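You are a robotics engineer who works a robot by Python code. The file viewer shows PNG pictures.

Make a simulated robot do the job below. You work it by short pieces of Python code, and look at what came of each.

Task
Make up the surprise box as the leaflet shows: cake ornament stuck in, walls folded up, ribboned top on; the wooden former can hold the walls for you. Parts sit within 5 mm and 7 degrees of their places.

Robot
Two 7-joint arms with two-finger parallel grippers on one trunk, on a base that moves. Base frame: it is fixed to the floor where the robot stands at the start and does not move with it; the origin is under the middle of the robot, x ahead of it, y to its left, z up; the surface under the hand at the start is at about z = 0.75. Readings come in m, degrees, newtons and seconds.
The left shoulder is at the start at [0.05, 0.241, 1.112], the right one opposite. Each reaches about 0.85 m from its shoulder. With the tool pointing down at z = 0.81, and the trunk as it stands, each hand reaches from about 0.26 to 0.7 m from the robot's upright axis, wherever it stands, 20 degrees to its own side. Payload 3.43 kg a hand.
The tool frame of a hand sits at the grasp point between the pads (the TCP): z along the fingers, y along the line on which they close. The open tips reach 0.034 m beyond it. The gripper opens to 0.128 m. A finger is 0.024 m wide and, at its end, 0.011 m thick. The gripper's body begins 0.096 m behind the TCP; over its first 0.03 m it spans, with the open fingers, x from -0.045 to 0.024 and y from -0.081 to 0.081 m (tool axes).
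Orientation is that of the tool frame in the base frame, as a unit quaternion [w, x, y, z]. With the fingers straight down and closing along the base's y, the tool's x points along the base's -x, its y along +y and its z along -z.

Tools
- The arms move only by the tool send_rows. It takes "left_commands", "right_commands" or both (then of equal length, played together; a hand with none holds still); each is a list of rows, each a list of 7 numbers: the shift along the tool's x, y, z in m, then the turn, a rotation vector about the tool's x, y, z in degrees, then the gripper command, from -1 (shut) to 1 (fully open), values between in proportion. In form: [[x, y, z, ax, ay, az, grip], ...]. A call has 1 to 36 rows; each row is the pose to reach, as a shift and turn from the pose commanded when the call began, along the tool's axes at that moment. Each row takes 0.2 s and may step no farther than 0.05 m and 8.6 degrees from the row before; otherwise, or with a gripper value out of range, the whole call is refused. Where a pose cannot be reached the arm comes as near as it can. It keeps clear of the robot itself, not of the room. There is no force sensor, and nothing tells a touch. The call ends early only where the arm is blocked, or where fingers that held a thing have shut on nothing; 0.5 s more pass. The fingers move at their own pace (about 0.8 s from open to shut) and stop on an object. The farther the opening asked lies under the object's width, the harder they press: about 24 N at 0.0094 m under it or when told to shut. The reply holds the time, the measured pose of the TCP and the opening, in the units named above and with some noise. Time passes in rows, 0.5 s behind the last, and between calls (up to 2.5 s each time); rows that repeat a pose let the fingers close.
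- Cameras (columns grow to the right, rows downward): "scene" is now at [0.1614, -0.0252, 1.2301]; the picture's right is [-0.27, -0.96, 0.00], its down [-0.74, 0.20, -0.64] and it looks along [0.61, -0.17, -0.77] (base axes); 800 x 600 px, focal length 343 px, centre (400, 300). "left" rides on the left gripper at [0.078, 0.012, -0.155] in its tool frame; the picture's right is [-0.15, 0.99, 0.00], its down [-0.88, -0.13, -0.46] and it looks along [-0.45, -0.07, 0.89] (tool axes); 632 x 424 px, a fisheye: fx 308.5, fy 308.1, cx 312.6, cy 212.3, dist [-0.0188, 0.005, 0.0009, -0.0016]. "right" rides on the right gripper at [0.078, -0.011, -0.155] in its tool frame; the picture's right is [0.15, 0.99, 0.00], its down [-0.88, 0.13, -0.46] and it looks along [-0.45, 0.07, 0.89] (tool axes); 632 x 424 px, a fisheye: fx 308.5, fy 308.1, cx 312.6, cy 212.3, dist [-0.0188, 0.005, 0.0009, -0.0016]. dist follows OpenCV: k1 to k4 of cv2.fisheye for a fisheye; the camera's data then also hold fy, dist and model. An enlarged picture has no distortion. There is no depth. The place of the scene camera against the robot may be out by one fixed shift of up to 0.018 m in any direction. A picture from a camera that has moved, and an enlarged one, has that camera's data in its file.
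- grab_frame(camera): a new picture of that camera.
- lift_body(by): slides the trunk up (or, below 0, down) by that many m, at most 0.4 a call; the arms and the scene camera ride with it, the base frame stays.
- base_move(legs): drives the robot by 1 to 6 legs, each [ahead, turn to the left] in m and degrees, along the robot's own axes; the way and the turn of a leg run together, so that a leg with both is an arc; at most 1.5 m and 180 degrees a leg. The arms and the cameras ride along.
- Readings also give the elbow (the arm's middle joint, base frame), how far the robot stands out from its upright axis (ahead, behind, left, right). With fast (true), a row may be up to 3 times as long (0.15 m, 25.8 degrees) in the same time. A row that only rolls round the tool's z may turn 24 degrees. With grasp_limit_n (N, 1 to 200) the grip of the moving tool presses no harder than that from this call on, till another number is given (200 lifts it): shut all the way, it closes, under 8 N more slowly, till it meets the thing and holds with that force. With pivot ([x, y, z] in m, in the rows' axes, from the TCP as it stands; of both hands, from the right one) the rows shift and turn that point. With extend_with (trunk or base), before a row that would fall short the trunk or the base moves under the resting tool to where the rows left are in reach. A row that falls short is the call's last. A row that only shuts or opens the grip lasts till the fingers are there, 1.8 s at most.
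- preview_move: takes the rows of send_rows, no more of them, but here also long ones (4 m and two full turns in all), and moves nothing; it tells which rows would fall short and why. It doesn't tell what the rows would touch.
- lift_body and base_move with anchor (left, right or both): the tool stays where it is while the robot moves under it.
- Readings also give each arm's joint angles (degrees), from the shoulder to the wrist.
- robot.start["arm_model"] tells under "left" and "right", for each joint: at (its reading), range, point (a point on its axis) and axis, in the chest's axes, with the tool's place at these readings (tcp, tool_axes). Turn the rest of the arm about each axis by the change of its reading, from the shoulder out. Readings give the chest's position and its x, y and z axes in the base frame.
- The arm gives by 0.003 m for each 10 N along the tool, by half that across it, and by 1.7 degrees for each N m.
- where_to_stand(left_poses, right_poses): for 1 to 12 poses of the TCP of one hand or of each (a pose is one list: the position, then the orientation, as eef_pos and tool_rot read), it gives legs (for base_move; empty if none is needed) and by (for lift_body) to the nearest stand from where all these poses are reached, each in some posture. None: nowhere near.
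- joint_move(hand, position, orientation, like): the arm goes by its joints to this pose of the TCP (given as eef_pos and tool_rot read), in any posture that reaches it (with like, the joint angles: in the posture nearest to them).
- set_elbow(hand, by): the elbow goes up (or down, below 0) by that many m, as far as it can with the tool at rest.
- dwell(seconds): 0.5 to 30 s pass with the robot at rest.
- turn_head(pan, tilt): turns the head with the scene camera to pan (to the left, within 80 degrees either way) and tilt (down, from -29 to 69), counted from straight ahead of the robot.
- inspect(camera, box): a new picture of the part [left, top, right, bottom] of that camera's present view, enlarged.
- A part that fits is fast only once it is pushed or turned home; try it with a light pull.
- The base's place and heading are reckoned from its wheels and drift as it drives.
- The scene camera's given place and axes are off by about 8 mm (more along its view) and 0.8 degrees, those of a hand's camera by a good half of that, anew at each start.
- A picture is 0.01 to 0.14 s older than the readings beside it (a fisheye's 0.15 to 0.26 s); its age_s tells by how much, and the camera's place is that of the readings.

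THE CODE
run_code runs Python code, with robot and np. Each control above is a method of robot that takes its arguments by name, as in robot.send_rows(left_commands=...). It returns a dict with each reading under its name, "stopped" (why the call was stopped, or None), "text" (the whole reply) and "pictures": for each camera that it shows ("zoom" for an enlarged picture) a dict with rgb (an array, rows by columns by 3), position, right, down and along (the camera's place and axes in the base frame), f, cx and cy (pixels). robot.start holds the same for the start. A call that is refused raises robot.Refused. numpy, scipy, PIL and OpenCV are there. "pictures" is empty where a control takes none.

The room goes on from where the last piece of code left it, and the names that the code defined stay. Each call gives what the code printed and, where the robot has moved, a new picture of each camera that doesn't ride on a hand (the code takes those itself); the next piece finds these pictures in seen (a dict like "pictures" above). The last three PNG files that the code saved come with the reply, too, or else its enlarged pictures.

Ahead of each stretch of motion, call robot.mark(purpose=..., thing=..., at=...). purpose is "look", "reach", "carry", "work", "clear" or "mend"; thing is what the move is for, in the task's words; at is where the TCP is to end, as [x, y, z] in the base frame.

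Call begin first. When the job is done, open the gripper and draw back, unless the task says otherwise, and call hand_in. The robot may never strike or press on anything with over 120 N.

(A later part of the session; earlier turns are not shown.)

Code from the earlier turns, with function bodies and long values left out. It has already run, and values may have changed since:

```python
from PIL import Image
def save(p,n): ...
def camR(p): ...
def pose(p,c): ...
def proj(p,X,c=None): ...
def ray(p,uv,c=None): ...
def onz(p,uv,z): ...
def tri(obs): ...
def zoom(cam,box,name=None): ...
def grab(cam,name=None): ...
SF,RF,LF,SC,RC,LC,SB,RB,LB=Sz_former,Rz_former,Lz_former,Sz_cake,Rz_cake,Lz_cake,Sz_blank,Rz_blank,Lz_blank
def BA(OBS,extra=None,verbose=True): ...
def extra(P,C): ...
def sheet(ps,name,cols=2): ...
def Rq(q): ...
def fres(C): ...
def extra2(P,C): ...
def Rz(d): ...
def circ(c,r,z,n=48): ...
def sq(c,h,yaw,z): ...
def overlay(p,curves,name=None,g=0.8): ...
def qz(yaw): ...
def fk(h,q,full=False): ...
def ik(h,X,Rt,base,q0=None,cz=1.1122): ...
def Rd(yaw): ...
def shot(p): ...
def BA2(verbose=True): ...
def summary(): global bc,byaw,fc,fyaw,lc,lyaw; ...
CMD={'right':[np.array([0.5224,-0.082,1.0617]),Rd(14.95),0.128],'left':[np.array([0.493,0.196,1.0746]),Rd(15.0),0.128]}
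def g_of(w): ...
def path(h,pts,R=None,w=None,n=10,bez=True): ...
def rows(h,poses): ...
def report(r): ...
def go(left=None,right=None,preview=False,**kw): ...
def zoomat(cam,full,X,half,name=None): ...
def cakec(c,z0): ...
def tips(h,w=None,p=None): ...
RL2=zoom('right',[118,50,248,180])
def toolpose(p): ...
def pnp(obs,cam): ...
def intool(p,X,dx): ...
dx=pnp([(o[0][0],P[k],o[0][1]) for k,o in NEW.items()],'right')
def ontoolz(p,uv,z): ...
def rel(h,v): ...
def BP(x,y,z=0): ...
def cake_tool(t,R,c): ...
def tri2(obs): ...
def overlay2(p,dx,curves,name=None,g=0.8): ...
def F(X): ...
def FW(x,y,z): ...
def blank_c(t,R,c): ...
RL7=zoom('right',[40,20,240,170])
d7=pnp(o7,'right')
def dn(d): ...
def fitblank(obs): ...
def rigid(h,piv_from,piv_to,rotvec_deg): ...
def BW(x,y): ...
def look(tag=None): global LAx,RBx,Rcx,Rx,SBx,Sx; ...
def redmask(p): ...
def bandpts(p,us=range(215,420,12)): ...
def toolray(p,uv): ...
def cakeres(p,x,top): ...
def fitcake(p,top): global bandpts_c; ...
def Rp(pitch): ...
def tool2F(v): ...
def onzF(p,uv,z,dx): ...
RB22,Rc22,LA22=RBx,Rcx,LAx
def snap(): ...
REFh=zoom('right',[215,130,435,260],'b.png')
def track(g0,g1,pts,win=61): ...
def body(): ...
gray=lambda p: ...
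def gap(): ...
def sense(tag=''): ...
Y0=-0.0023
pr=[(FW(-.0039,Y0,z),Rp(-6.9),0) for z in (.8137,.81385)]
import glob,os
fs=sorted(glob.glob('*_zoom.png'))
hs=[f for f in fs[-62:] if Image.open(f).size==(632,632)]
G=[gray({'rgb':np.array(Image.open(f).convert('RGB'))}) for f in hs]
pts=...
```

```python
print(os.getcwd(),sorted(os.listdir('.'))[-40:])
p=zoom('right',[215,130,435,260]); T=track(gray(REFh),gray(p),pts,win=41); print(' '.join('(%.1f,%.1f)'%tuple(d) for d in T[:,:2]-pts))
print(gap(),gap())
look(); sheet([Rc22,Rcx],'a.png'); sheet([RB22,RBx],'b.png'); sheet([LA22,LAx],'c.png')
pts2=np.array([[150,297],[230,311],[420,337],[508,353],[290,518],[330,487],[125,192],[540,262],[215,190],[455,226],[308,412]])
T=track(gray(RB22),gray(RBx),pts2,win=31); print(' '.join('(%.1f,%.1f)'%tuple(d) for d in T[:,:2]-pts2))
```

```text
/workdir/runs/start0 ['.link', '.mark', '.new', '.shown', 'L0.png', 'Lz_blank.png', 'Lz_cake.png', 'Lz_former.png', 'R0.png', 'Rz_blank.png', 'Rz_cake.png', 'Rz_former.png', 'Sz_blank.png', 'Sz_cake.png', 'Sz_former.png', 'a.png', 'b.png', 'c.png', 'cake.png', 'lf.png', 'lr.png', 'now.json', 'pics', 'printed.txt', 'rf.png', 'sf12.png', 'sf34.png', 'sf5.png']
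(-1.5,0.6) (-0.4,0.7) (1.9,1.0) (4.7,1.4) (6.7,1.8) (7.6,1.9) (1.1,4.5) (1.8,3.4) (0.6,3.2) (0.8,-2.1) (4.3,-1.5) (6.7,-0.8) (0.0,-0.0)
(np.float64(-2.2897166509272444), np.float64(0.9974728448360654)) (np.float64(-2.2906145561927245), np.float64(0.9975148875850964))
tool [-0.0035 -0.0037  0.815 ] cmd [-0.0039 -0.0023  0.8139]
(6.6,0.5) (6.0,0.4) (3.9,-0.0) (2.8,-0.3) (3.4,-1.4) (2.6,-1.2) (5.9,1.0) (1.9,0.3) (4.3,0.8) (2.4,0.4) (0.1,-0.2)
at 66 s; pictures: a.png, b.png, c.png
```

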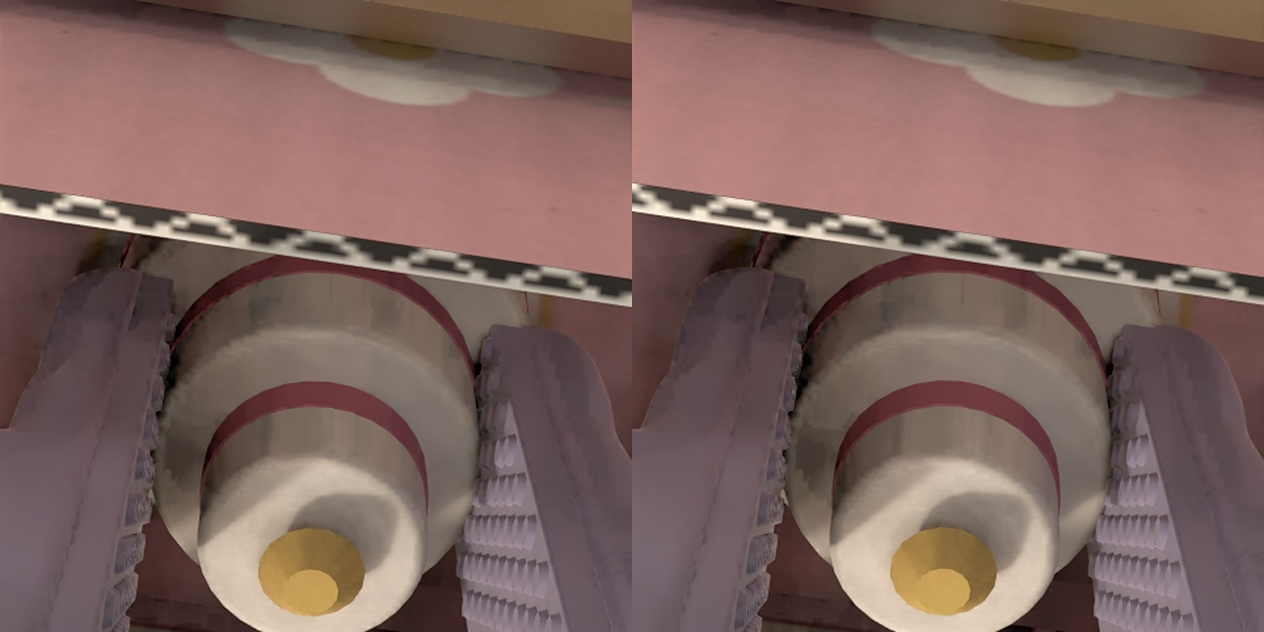

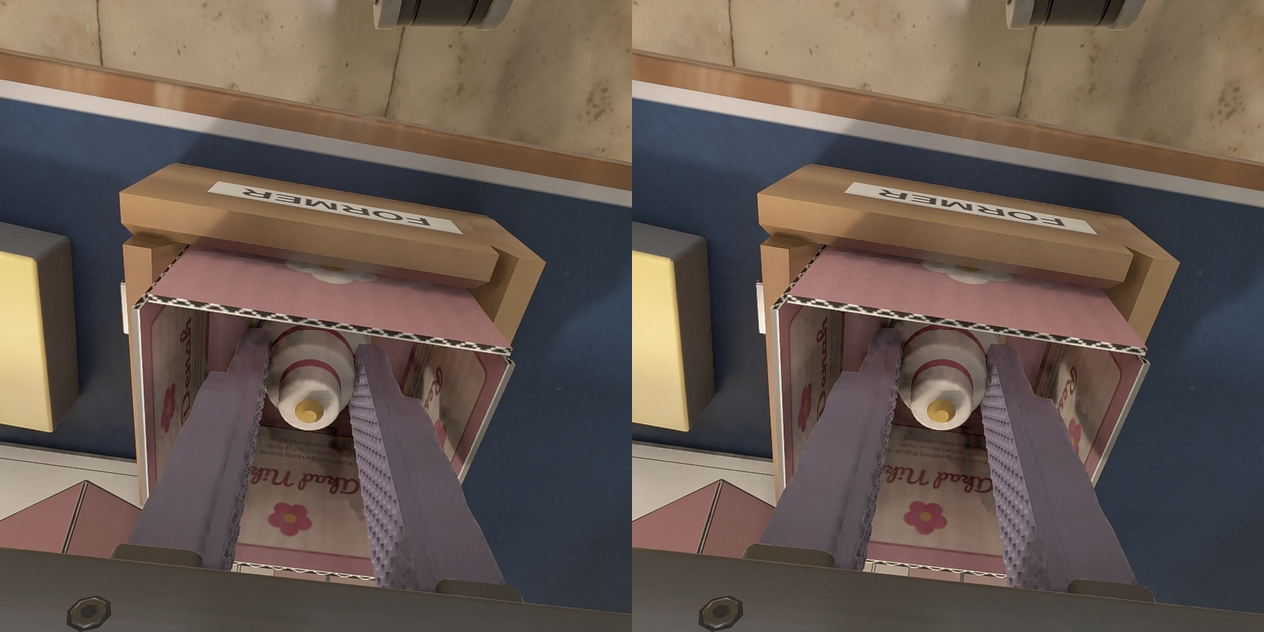

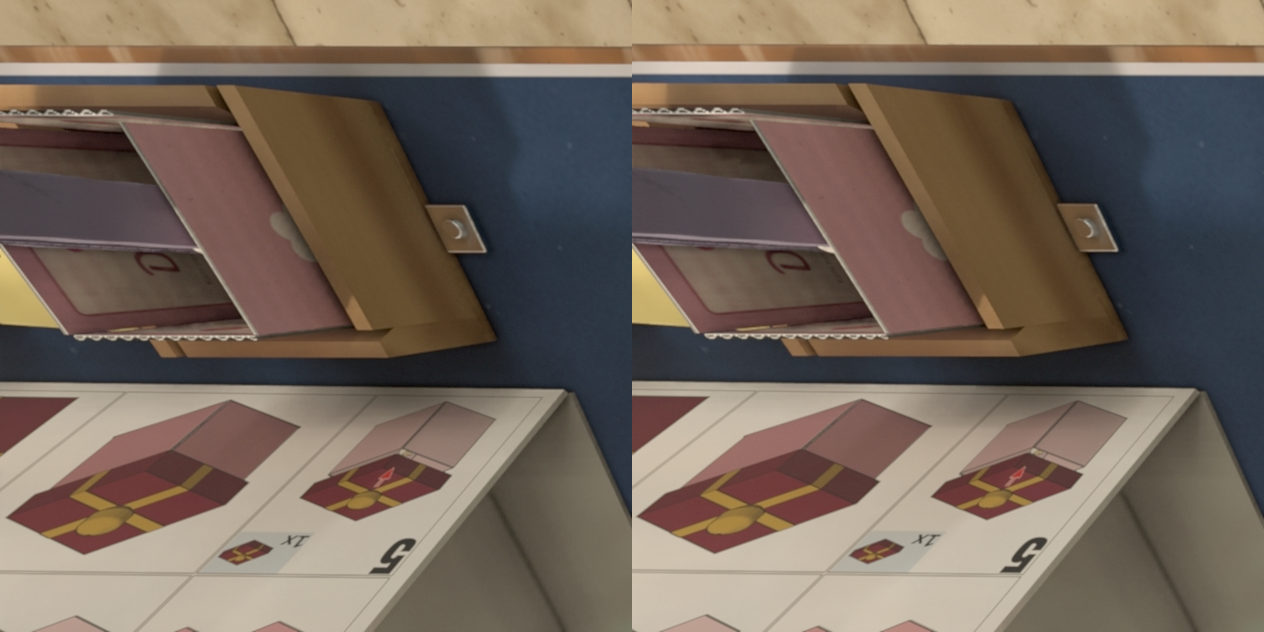

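```python
fs=sorted(glob.glob('pics/*_zoom.png')); print(len(fs),fs[-3:])
hs=[f for f in fs if int(os.path.basename(f)[:3])>=287 and int(os.path.basename(f)[:3])<=337 and Image.open(f).size==(632,632)]; print(hs)
G=[gray({'rgb':np.array(Image.open(f).convert('RGB'))}) for f in hs]
for f,g in zip(hs,G):
    T=track(gray(REFh),g,pts,win=41); print(f,' '.join('(%.1f,%.1f)'%tuple(d) for d in T[:,:2]-pts))
```

```text
203 ['pics/351_zoom.png', 'pics/352_zoom.png', 'pics/353_zoom.png']
['pics/293_zoom.png', 'pics/305_zoom.png', 'pics/317_zoom.png', 'pics/330_zoom.png']
pics/293_zoom.png (-0.0,0.0) (-0.0,0.0) (-0.0,-0.0) (-0.0,-0.0) (-0.0,0.0) (0.0,0.0) (0.0,0.0) (0.0,0.0) (0.0,0.0) (0.0,0.0) (0.0,0.0) (-0.0,-0.0) (0.0,0.0)
pics/305_zoom.png (-5.3,5.3) (-3.7,5.6) (-0.3,6.2) (3.7,7.1) (6.9,7.8) (8.3,8.1) (-0.4,8.0) (1.1,6.4) (-0.5,6.0) (-0.4,-0.6) (5.4,0.7) (8.6,2.6) (-0.2,0.8)
pics/317_zoom.png (-4.3,3.5) (-2.7,3.8) (0.7,4.2) (4.8,5.1) (7.8,5.6) (9.1,5.9) (0.2,8.1) (1.6,6.5) (-0.2,6.2) (-0.1,-0.9) (5.3,0.2) (8.7,1.4) (-0.1,0.3)
pics/330_zoom.png (-3.6,3.7) (-2.0,3.8) (1.4,4.2) (5.4,4.8) (8.3,5.3) (9.6,5.4) (0.7,8.1) (1.9,6.5) (0.2,6.3) (0.0,-0.8) (5.1,-0.0) (8.5,1.1) (-0.0,0.1)
at 66 s; pictures: none, as the robot has not moved
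```

```python
robot.mark(purpose='work',thing='cake ornament',at=[float(v) for v in FW(-0.0038,-0.0021,0.8135)])
pr=[(FW(x,Y0,z),Rp(-6.9),0) for x,z in ((-.0039,.818),(-.0039,.827),(-.0039,.835),(-.0039,.838),(-.0039,.835),(-.0039,.828),(-.0039,.821),(-.0039,.816),(-.0039,.8132),(-.0037,.8108),(-.0035,.8085))]
r=go(right=pr); robot.dwell(seconds=1.5); sense('pressed')
r=go(right=[(FW(-.0039,Y0,.8130),Rp(-6.9),0)]); robot.dwell(seconds=0.7); sense('pull'); save({'rgb':np.zeros((8,8,3))},'a.png')
```

```text
stopped None t 68.4 chest [0.0911, 0.0122, 1.1121]
left cmd [0.47 0.44 1.05] meas [0.4692, 0.4393, 1.052] d [-0.8 -0.7  2. ] rot [-0.1  -0.13 -0.05] w 0.1281 [114.6, 52.3, -92.9, 88.4, -75.1, 106.8, -142.0]
right cmd [ 0.4578 -0.1313  0.8085] meas [0.4578, -0.1299, 0.8125] d [0.0087 1.3925 4.    ] rot [0.15 0.13 0.21] w 0.0323 [81.8, 64.8, -97.7, 139.6, -110.5, 82.1, -95.6]
pressed z cmd 0.8085 shift mm [-0.758  0.279  0.274] tilt mrad [-0.295 -0.81  -0.004] e 0.035 height over box -3.28 (1.00)
stopped None t 70.5 chest [0.0918, 0.0118, 1.1117]
left cmd [0.47 0.44 1.05] meas [0.4697, 0.439, 1.052] d [-0.3 -1.   2. ] rot [ 0.    0.   -0.05] w 0.1281 [114.6, 52.3, -92.9, 88.3, -75.1, 106.9, -142.1]
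right cmd [ 0.4574 -0.1313  0.813 ] meas [0.4579, -0.132, 0.8129] d [ 0.5057 -0.659  -0.1   ] rot [0.04 0.12 0.09] w 0.0323 [81.9, 65.0, -97.7, 139.9, -110.6, 82.3, -95.5]
pull z cmd 0.8130 shift mm [-0.016  0.003  0.138] tilt mrad [-0.003 -0.015 -0.004] e 0.018 height over box -3.06 (1.00)
at 71 s; pictures: scene, a.png
```

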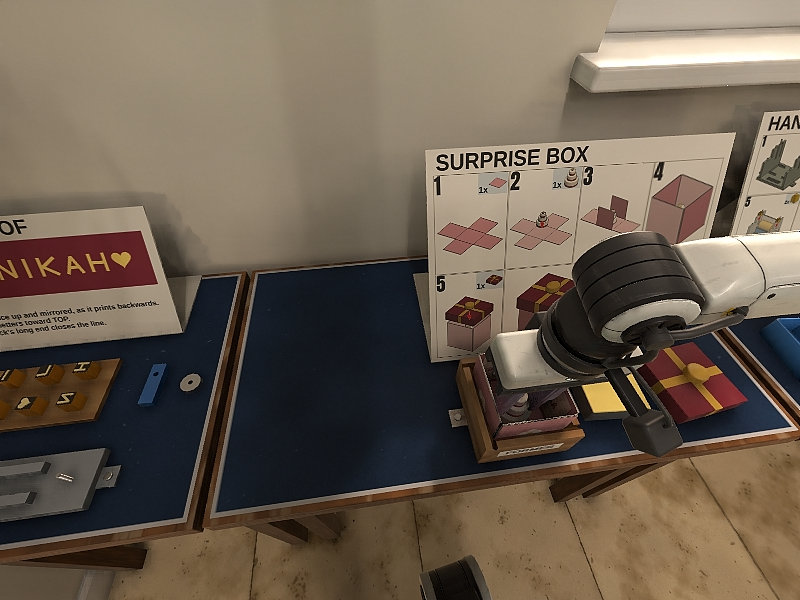

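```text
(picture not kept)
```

```python
robot.mark(purpose='work',thing='cake ornament',at=[float(v) for v in FW(-0.0038,-0.0021,0.8128)])
pr=[(FW(x,Y0,z),Rp(-6.9),0) for x,z in ((-.0039,.817),(-.0039,.825),(-.0039,.832),(-.0039,.834),(-.0039,.829),(-.0039,.822),(-.0039,.8165),(-.0039,.8135),(-.0037,.8108),(-.0034,.8078))]
r=go(right=pr); robot.dwell(seconds=2); x1=sense('pressed'); G1=gray(zoom('right',[215,130,435,260]))
robot.dwell(seconds=20); x2=sense('pressed 20 s'); G2=gray(zoom('right',[215,130,435,260],'a.png'))
T=track(G1,G2,pts,win=41); print(' '.join('(%.2f,%.2f)'%tuple(d) for d in T[:,:2]-pts))
def knob(c,z0,r=.0142,h=.014): return [circ(c,r,z0),circ(c,r,z0+h),sq(c,.0489,lyaw,z0)]
RLk=RL2; Sk=zoom('scene',[640,325,773,425])
sheet([overlay(Sk,knob(lc,lc[2]),g=1.1),overlay(SC,knob(lc+[-.0024,-.0042,0],lc[2]),g=1.1)],'b.png')
sheet([overlay2(RL7,d7,knob(lc,lc[2]),g=1.1),overlay2(RL2,dx,knob(lc,lc[2]),g=1.1)],'c.png')
```

```text
stopped None t 73.5 chest [0.0906, 0.0131, 1.1127]
left cmd [0.47 0.44 1.05] meas [0.4688, 0.4393, 1.0527] d [-1.2 -0.7  2.7] rot [-0.1  -0.13 -0.05] w 0.1281 [114.6, 52.3, -92.9, 88.4, -75.1, 106.8, -142.0]
right cmd [ 0.4579 -0.1313  0.8078] meas [0.4578, -0.1297, 0.8128] d [-0.0906  1.5804  5.    ] rot [0.15 0.13 0.21] w 0.0323 [81.3, 64.8, -97.1, 139.4, -110.6, 82.3, -95.9]
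pressed z cmd 0.8078 shift mm [-1.136  0.33   0.346] tilt mrad [-0.353 -1.211 -0.004] e 0.035 height over box -3.90 (0.99)
pressed 20 s z cmd 0.8078 shift mm [-1.105  0.341  0.344] tilt mrad [-0.366 -1.178  0.   ] e 0.034 height over box -3.98 (0.99)
(-0.14,-0.74) (-0.09,-0.73) (0.12,-0.68) (0.05,-0.70) (0.15,-0.68) (0.17,-0.68) (0.22,0.31) (-0.23,0.32) (0.11,-0.11) (-0.02,-0.32) (0.06,-0.29) (0.12,-0.34) (-0.03,-0.02)
at 96 s; pictures: scene, a.png, b.png, c.png
```

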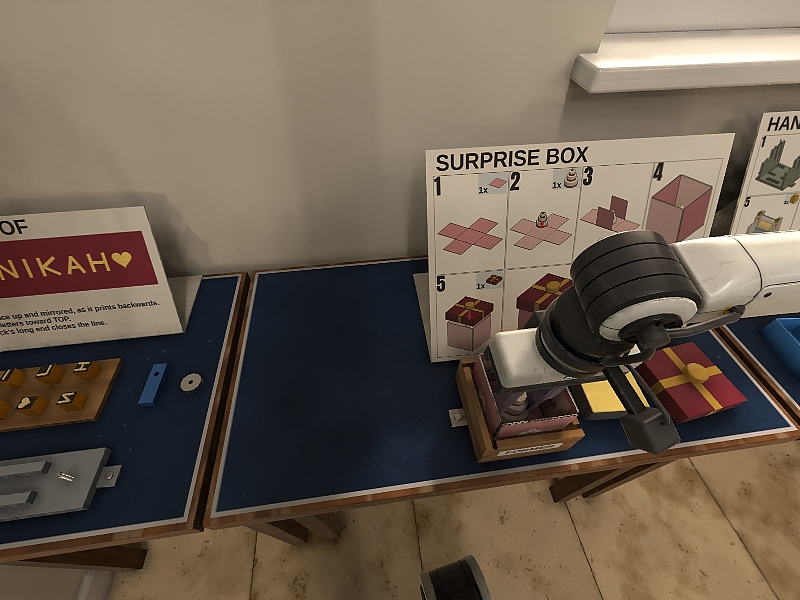

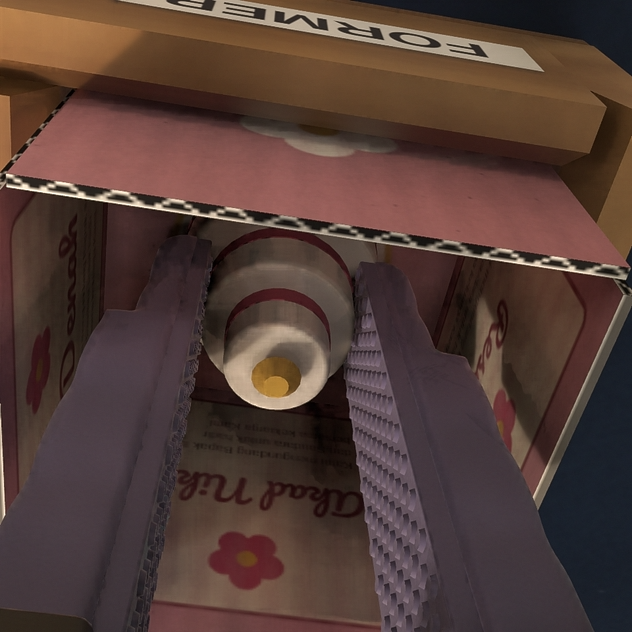

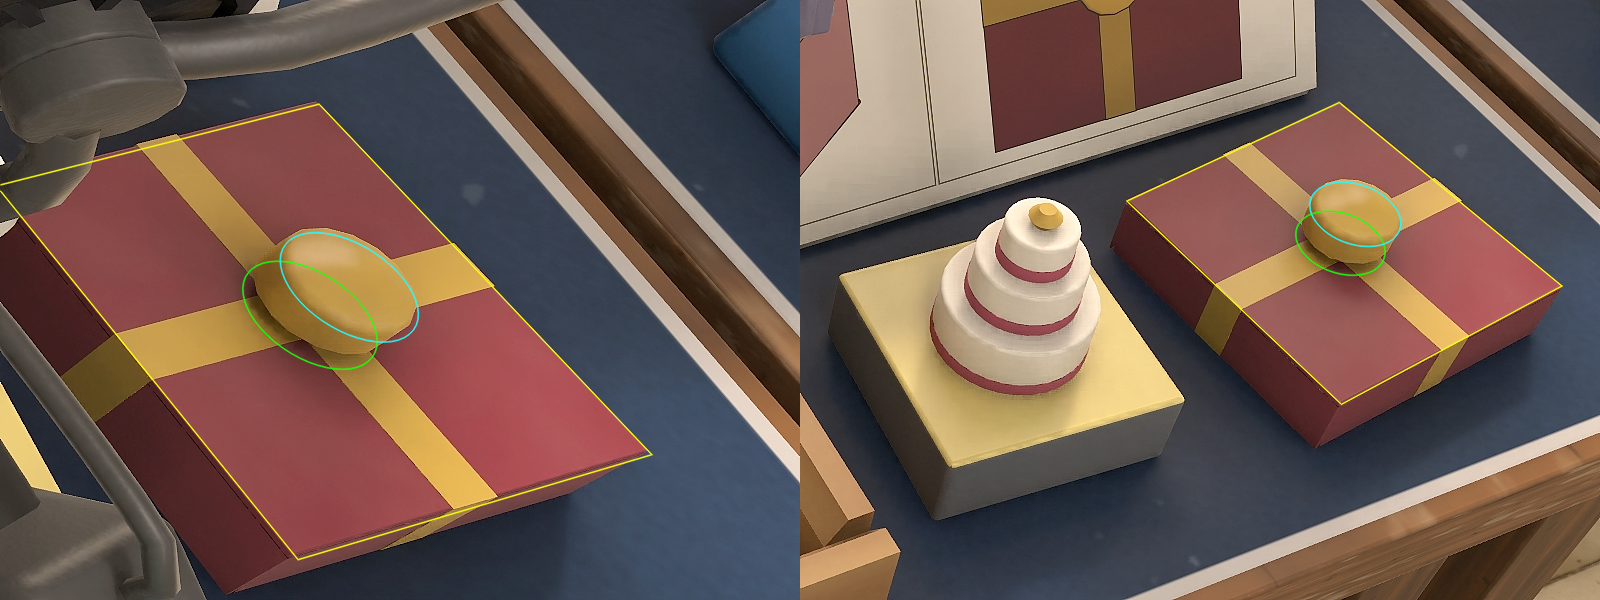

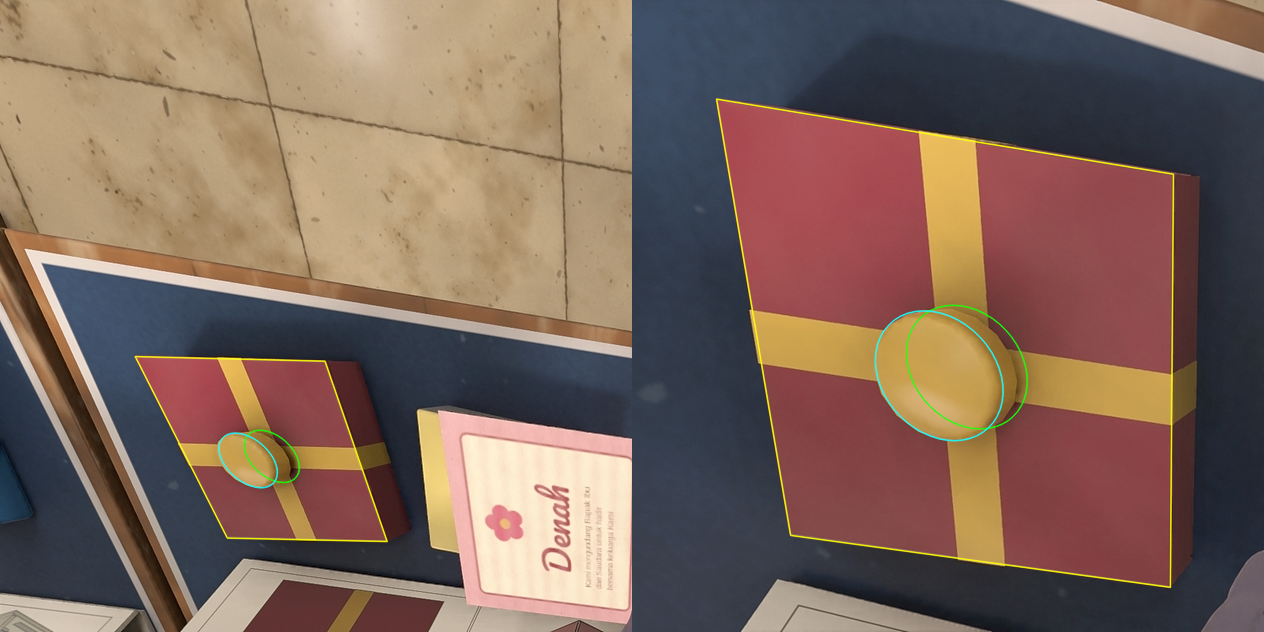

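```python
robot.mark(purpose='clear',thing='cake ornament',at=[float(v) for v in FW(-0.002,-0.002,0.90)])
pr=[(FW(-.0034,Y0,.8078),Rp(-6.9),0.040),(FW(-.0034,Y0,.8078),Rp(-6.9),0.040)]
r=go(right=pr); sense('open'); G3=gray(zoom('right',[215,130,435,260],'a.png'))
T=track(G2,G3,pts,win=41); print(' '.join('(%.2f,%.2f)'%tuple(d) for d in T[:,:2]-pts))
```

```text
stopped None t 96.5 chest [0.0909, 0.0133, 1.1124]
left cmd [0.47 0.44 1.05] meas [0.4689, 0.4396, 1.0527] d [-1.1 -0.4  2.7] rot [-0.1  -0.13 -0.05] w 0.1281 [114.6, 52.3, -92.9, 88.3, -75.1, 106.8, -142.0]
right cmd [ 0.4579 -0.1313  0.8078] meas [0.4597, -0.1309, 0.812] d [1.8094 0.3804 4.2   ] rot [-0.06  0.23 -0.26] w 0.041 [81.2, 64.5, -97.1, 139.3, -110.6, 82.6, -95.3]
open z cmd 0.8078 shift mm [-0.948  0.545  0.298] tilt mrad [-0.564 -1.014  0.032] e 0.034 height over box -5.05 (0.95)
(-15.77,-0.61) (-15.42,-0.94) (-14.75,-1.71) (-13.33,-2.63) (-12.05,-3.26) (-11.40,-3.51) (-6.00,0.52) (-4.44,0.08) (-5.11,0.87) (-5.33,-0.04) (-3.79,-1.96) (-3.37,-3.03) (-18.26,-3.35)
at 97 s; pictures: scene, a.png
```

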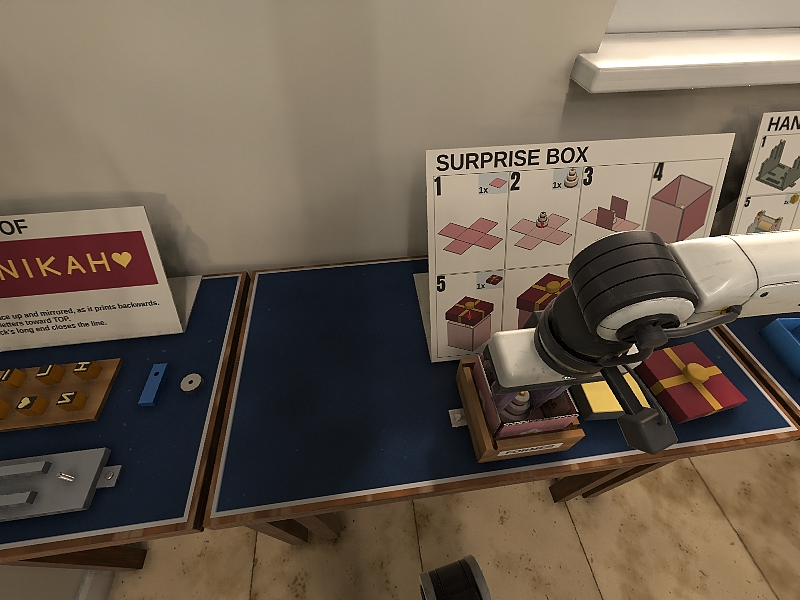

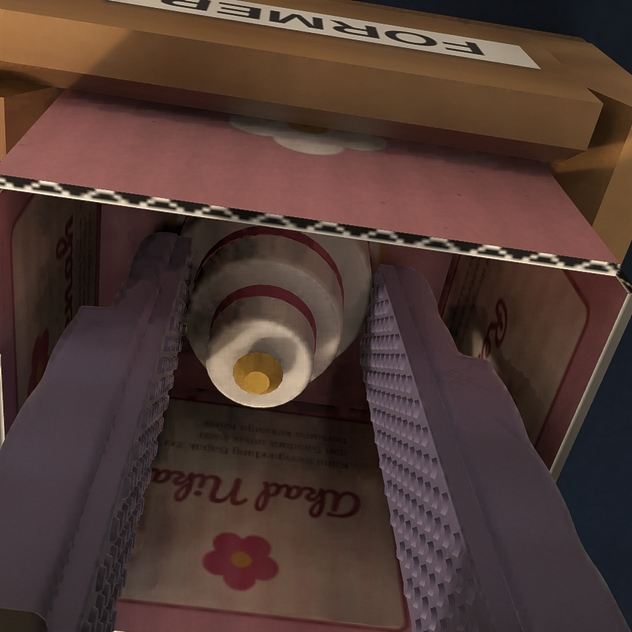

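```python
robot.mark(purpose='mend',thing='cake ornament',at=[float(v) for v in FW(0.0003,-0.0045,0.817)])
pr=[(FW(x,y,z),Rp(pt),0.040) for x,y,z,pt in ((-.0035,-.0023,.809,-6.9),(-.0036,-.0023,.8108,-6.9),(-.0036,-.0024,.8128,-6.8),(-.003,-.003,.8148,-5.8),(-.002,-.0037,.816,-4),(-.0008,-.0043,.8167,-1.9),(0.0003,-.0045,.817,0))]
r=go(right=pr); robot.dwell(seconds=0.5); look()
```

```text
stopped None t 98.3 chest [0.0929, 0.0125, 1.1122]
left cmd [0.47 0.44 1.05] meas [0.4692, 0.4374, 1.0544] d [-0.8 -2.6  4.4] rot [ 0.    0.   -0.05] w 0.1281 [114.6, 52.3, -92.9, 88.3, -75.1, 106.9, -142.0]
right cmd [ 0.4618 -0.133   0.817 ] meas [0.4637, -0.1321, 0.8158] d [ 1.8699  0.9155 -1.2   ] rot [ 0.22  0.13 -0.27] w 0.0407 [82.3, 63.6, -95.2, 133.5, -100.7, 83.5, -101.4]
tool [ 0.0011 -0.0031  0.8154] cmd [ 0.0003 -0.0045  0.817 ]
at 99 s; pictures: scene, a.png, b.png, c.png
```

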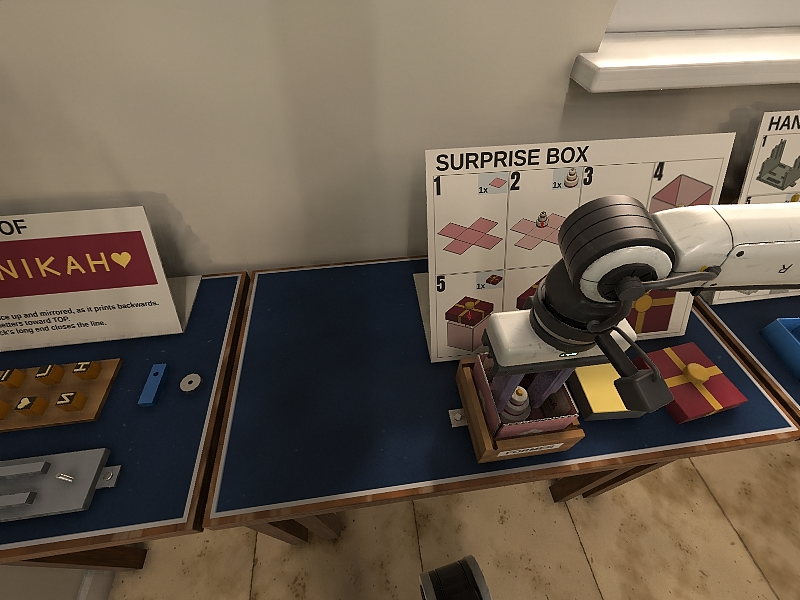

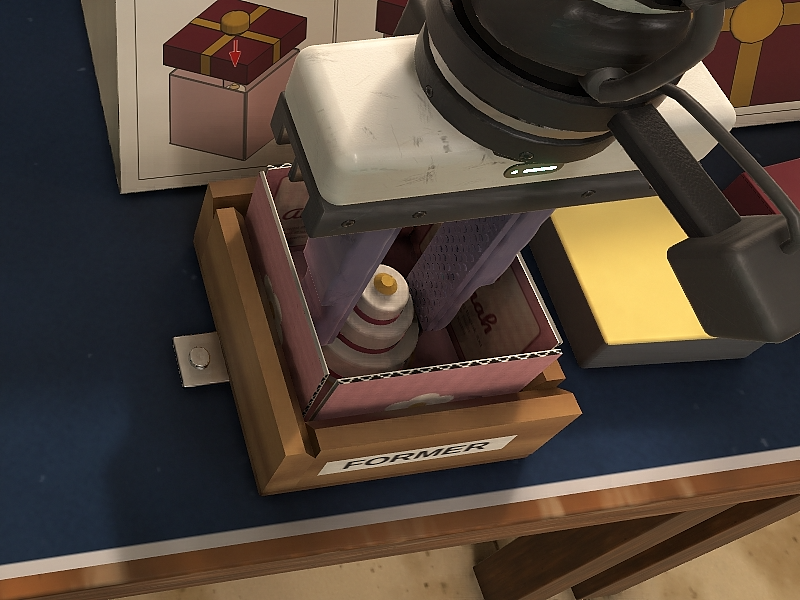

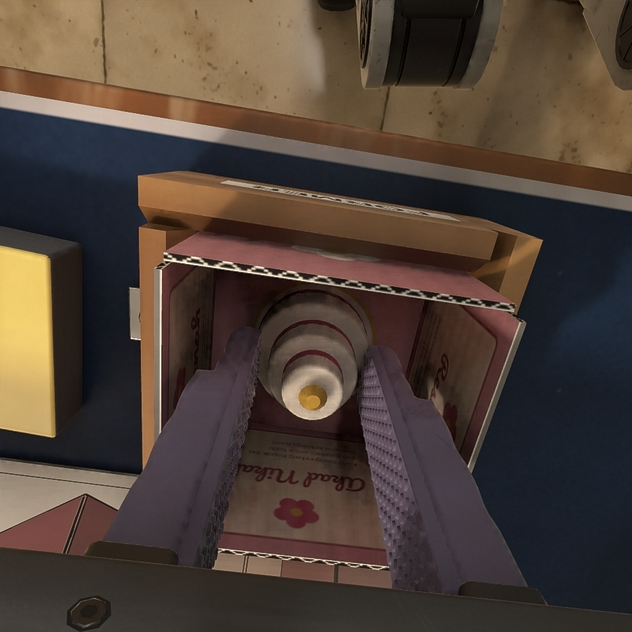

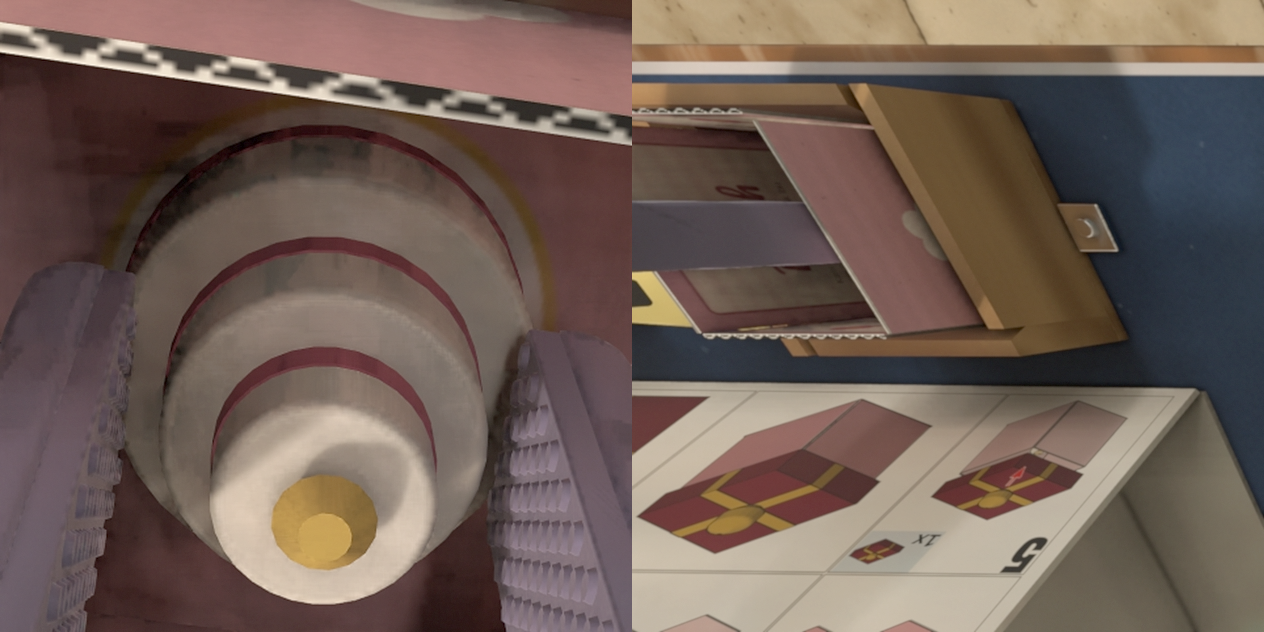

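```python
ck=fitcake(Rcx,(325,537))
Sb0=zoom('scene',[455,345,588,445]); Rc30=Rcx; RB30=RBx
pr=[(FW(.0003,-.0025,.8175),Rp(0),0.040),(FW(.0003,-.0025,.8175),Rp(0),0.0)]
r=go(right=pr,grasp_limit_n=20); robot.dwell(seconds=0.7); look()
Sb1=zoom('scene',[455,345,588,445]); sheet([Sb0,Sb1],'a.png'); sheet([Rc30,Rcx],'c.png')
```

```text
cake in tool [ 0.0391 -0.0113 -0.1024] [  0.93 -31.34] 37.02
stopped None t 99.9 chest [0.0929, 0.0126, 1.1122]
left cmd [0.47 0.44 1.05] meas [0.4691, 0.4375, 1.0542] d [-0.9 -2.5  4.2] rot [ 0.    0.   -0.05] w 0.1281 [114.6, 52.3, -92.9, 88.3, -75.1, 106.8, -142.0]
right cmd [ 0.4616 -0.131   0.8175] meas [0.4637, -0.1306, 0.8158] d [ 2.1124  0.4302 -1.7   ] rot [0.11 0.12 0.19] w 0.0321 [82.3, 63.4, -95.2, 133.5, -100.7, 83.6, -101.5]
tool [ 0.0014 -0.004   0.8171] cmd [ 0.0003 -0.0025  0.8175]
at 101 s; pictures: scene, b.png, a.png, c.png
```

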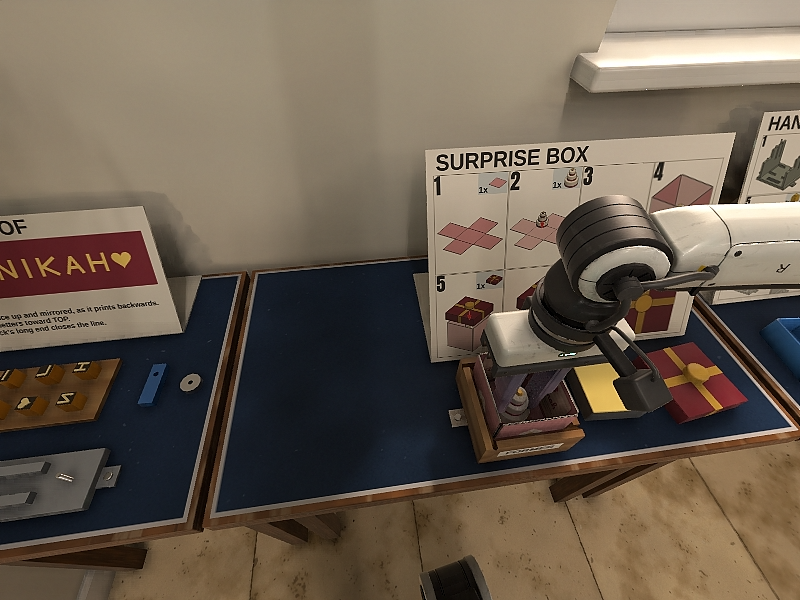

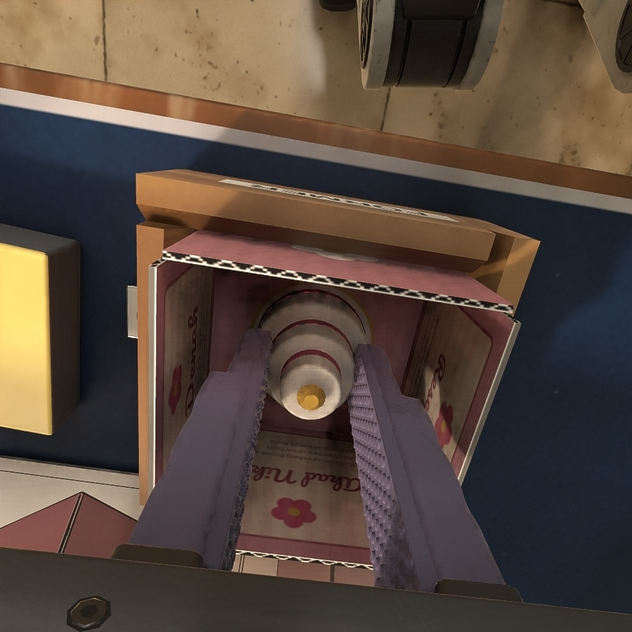

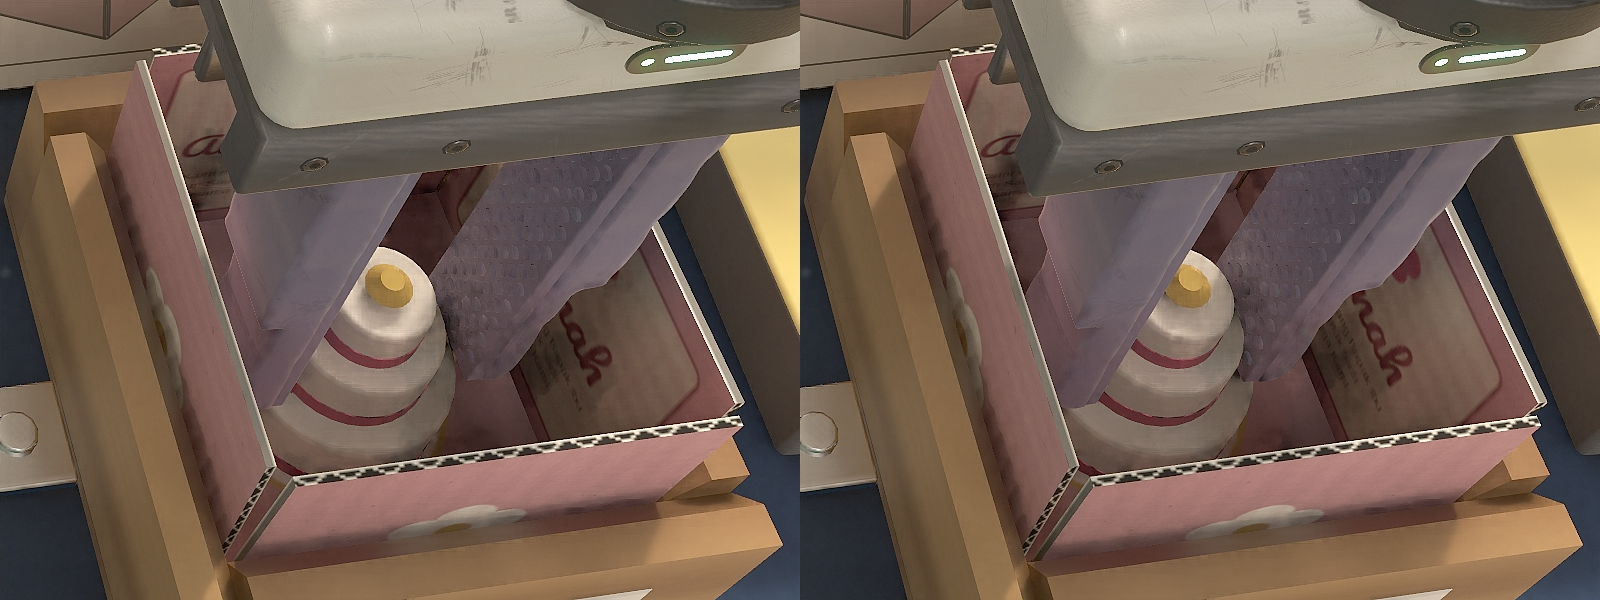

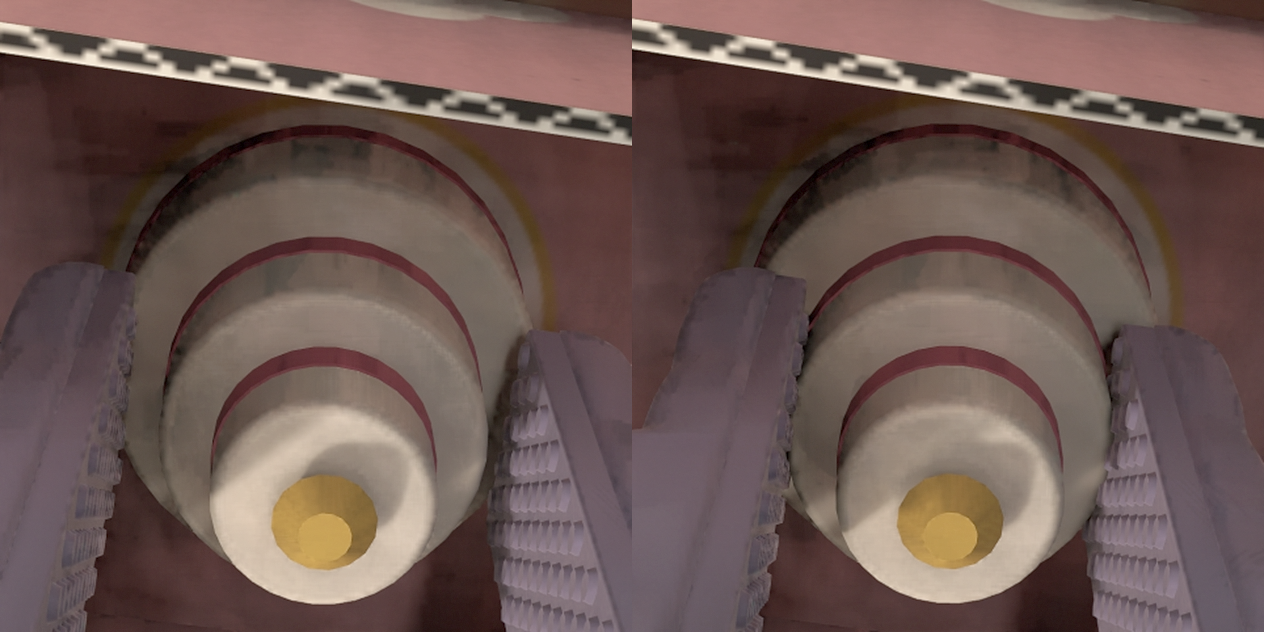

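```python
pS=np.array([[50,135],[779,547],[35,90],[390,283],[370,362],[360,421],[310,478],[500,453],[720,423],[271,470],[737,406],[141,64],[590,365],[545,370],[203,150],[170,52]])
nS='former former former caketop band band nearw nearw nearw leftw rightw leftw_far rtext rtext ftext farw'.split()
def cmpS(A,B):
    T=track(gray(A),gray(B),pS,win=33); print(' '.join('%s(%.1f,%.1f)'%((n,)+tuple(d)) for n,d in zip(nS,T[:,:2]-pS)))
cmpS(Sb0,Sb1)
pR=np.array([[141,178],[539,241],[312,398],[175,259],[330,282],[505,306],[296,514],[340,483],[300,439],[330,560],[415,385],[158,268],[521,322]])
nR='former former cake nearw nearw nearw flower text lowtext farw hinge rightw leftw'.split()
def cmpR(A,B):
    T=track(gray(A),gray(B),pR,win=25); print(' '.join('%s(%.1f,%.1f)'%((n,)+tuple(d)) for n,d in zip(nR,T[:,:2]-pR)))
cmpR(RB30,RBx); RB31=RBx
x31,_=body(); print(x31.round(3)); save({'rgb':np.zeros((8,8,3))},'a.png')
```

```text
former(-0.0,-0.0) former(0.0,0.0) former(-0.0,-0.0) caketop(-2.4,0.3) band(-1.9,0.1) band(-2.1,0.3) nearw(-2.5,0.0) nearw(-2.4,0.0) nearw(-2.0,-0.0) leftw(2.5,-0.4) rightw(2.4,-0.2) leftw_far(2.0,-0.6) rtext(-0.2,-0.1) rtext(-0.6,0.8) ftext(-2.0,0.2) farw(-2.3,-0.1)
former(-2.1,-2.0) former(-2.5,1.2) cake(-1.6,-0.4) nearw(-1.0,-1.5) nearw(-1.0,-0.2) nearw(-1.7,1.2) flower(-2.7,-0.4) text(-2.5,-0.1) lowtext(-3.2,-0.6) farw(-3.3,-0.1) hinge(-12.7,-1.7) rightw(-5.2,-2.5) leftw(-4.4,1.0)
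[-0.008  0.012  0.139 -0.006 -0.008 -0.001]
at 101 s; pictures: a.png
```

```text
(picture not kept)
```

```python
robot.mark(purpose='work',thing='cake ornament',at=[float(v) for v in FW(0.0003,-0.0025,0.8185)])
def rise(A,B):
    T=track(gray(A),gray(B),pS,win=33); d=T[:,:2]-pS; d=d-d[:3].mean(0); return d[3:6].mean(0),d[6:9].mean(0),d[9:11].mean(0)
zc=.8175
for i in range(6):
    zc+=.0002
    robot.send_rows(right_commands=rows('right',[(FW(.0003,-.0025,zc),Rp(0),0)])); CMD['right']=[FW(.0003,-.0025,zc),Rp(0),0]
    robot.dwell(seconds=0.5); x,e=body(); Sb2=zoom('scene',[455,345,588,445]); d=rise(Sb1,Sb2)
    Fz=(x[4]-x31[4])/0.0535; print('%.4f'%zc,x.round(3),'pull %.2f N'%Fz,'cake',d[0].round(2),'near wall',d[1].round(2),'side walls',d[2].round(2))
    if Fz>0.35 or np.linalg.norm(d[0])>2: break
save(Sb2,'a.png')
```

```text
0.8177 [-0.006  0.011  0.139 -0.005 -0.007 -0.002] pull 0.00 N cake [2.56 2.31] near wall [-0. -0.] side walls [-0.02  0.07]
at 102 s; pictures: scene, a.png
```

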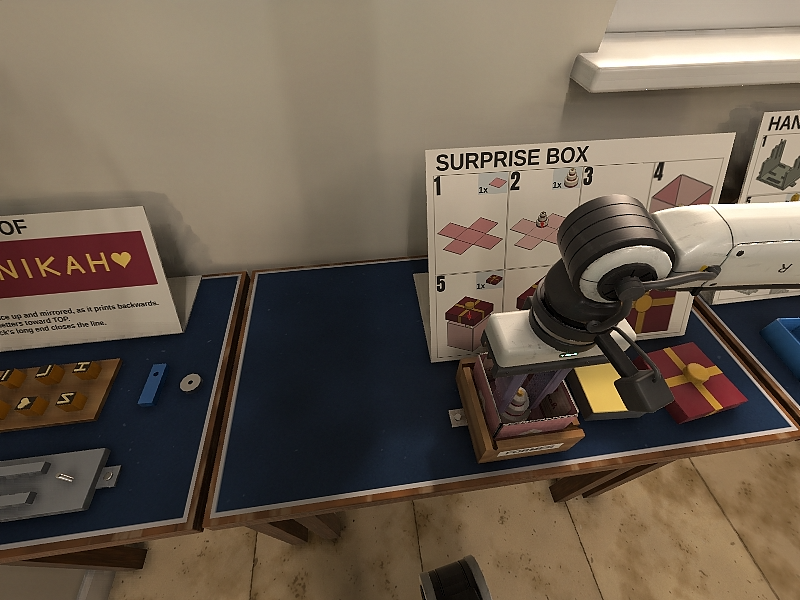

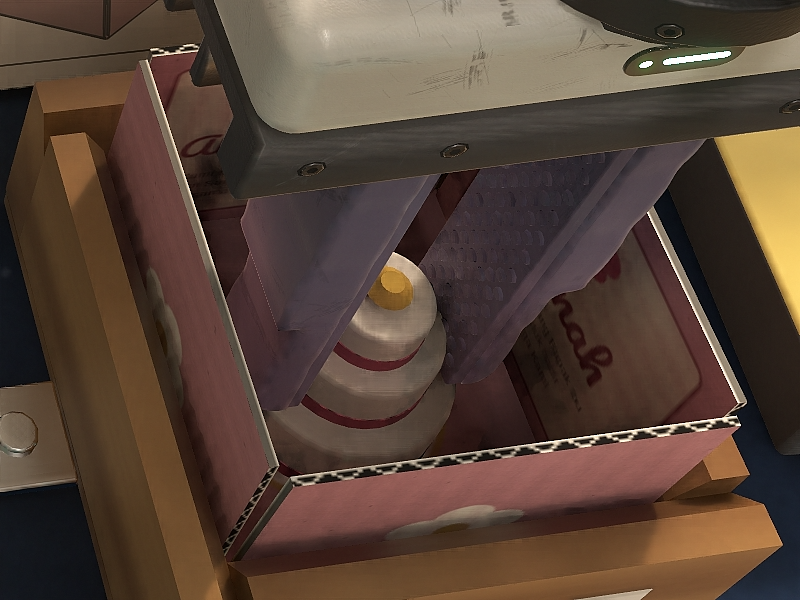

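```python
robot.mark(purpose='work',thing='cake ornament',at=[float(v) for v in FW(0.0005,-0.002,0.817)])
pr=[(FW(.0005,-.002,z),Rp(0),0) for z in (.821,.828,.833,.831,.825,.820,.8175,.8155,.8138)]
r=go(right=pr); robot.dwell(seconds=2); x,e=body(); print(x.round(3),'press %.1f N'%(-x[4]/.0535)); Sb3=zoom('scene',[455,345,588,445])
pr=[(CMD['right'][0],Rp(0),0.039)]
r=go(right=pr); robot.dwell(seconds=0.5); x,e=body(); print(x.round(3),'press %.1f N'%(-x[4]/.0535)); Sb4=zoom('scene',[455,345,588,445]); cmpS(Sb3,Sb4); look()
```

```text
stopped None t 103.4 chest [0.0926, 0.0126, 1.1125]
left cmd [0.47 0.44 1.05] meas [0.4689, 0.4375, 1.0543] d [-1.1 -2.5  4.3] rot [ 0.    0.   -0.05] w 0.1281 [114.6, 52.3, -92.9, 88.4, -75.1, 106.8, -142.0]
right cmd [ 0.4617 -0.1305  0.8138] meas [0.4615, -0.1294, 0.8155] d [-0.2254  1.1097  1.7   ] rot [0.11 0.01 0.19] w 0.0321 [83.4, 63.0, -96.6, 133.6, -100.7, 83.0, -101.1]
[-0.36   0.072  0.414 -0.073 -0.384 -0.003] press 7.2 N
stopped None t 106.2 chest [0.0928, 0.0126, 1.1123]
left cmd [0.47 0.44 1.05] meas [0.4692, 0.4376, 1.0541] d [-0.8 -2.4  4.1] rot [ 0.    0.   -0.05] w 0.1281 [114.6, 52.3, -92.9, 88.3, -75.1, 106.8, -142.0]
right cmd [ 0.4617 -0.1305  0.8138] meas [0.4619, -0.1293, 0.8133] d [ 0.1746  1.2097 -0.5   ] rot [0.11 0.12 0.19] w 0.0391 [83.0, 62.9, -96.8, 133.5, -101.2, 82.7, -101.0]
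[-0.007  0.006  0.341 -0.001 -0.003 -0.003] press 0.1 N
former(0.1,0.3) former(0.6,0.8) former(0.1,0.4) caketop(0.1,0.2) band(0.4,0.3) band(0.4,0.6) nearw(0.4,0.7) nearw(0.5,0.7) nearw(0.7,0.7) leftw(0.4,0.7) rightw(0.7,0.6) leftw_far(0.2,0.2) rtext(0.5,0.4) rtext(0.4,0.1) ftext(0.1,0.3) farw(0.2,0.3)
tool [-0.0018 -0.0014  0.814 ] cmd [ 0.0005 -0.002   0.8138]
at 107 s; pictures: scene, a.png, b.png, c.png
```

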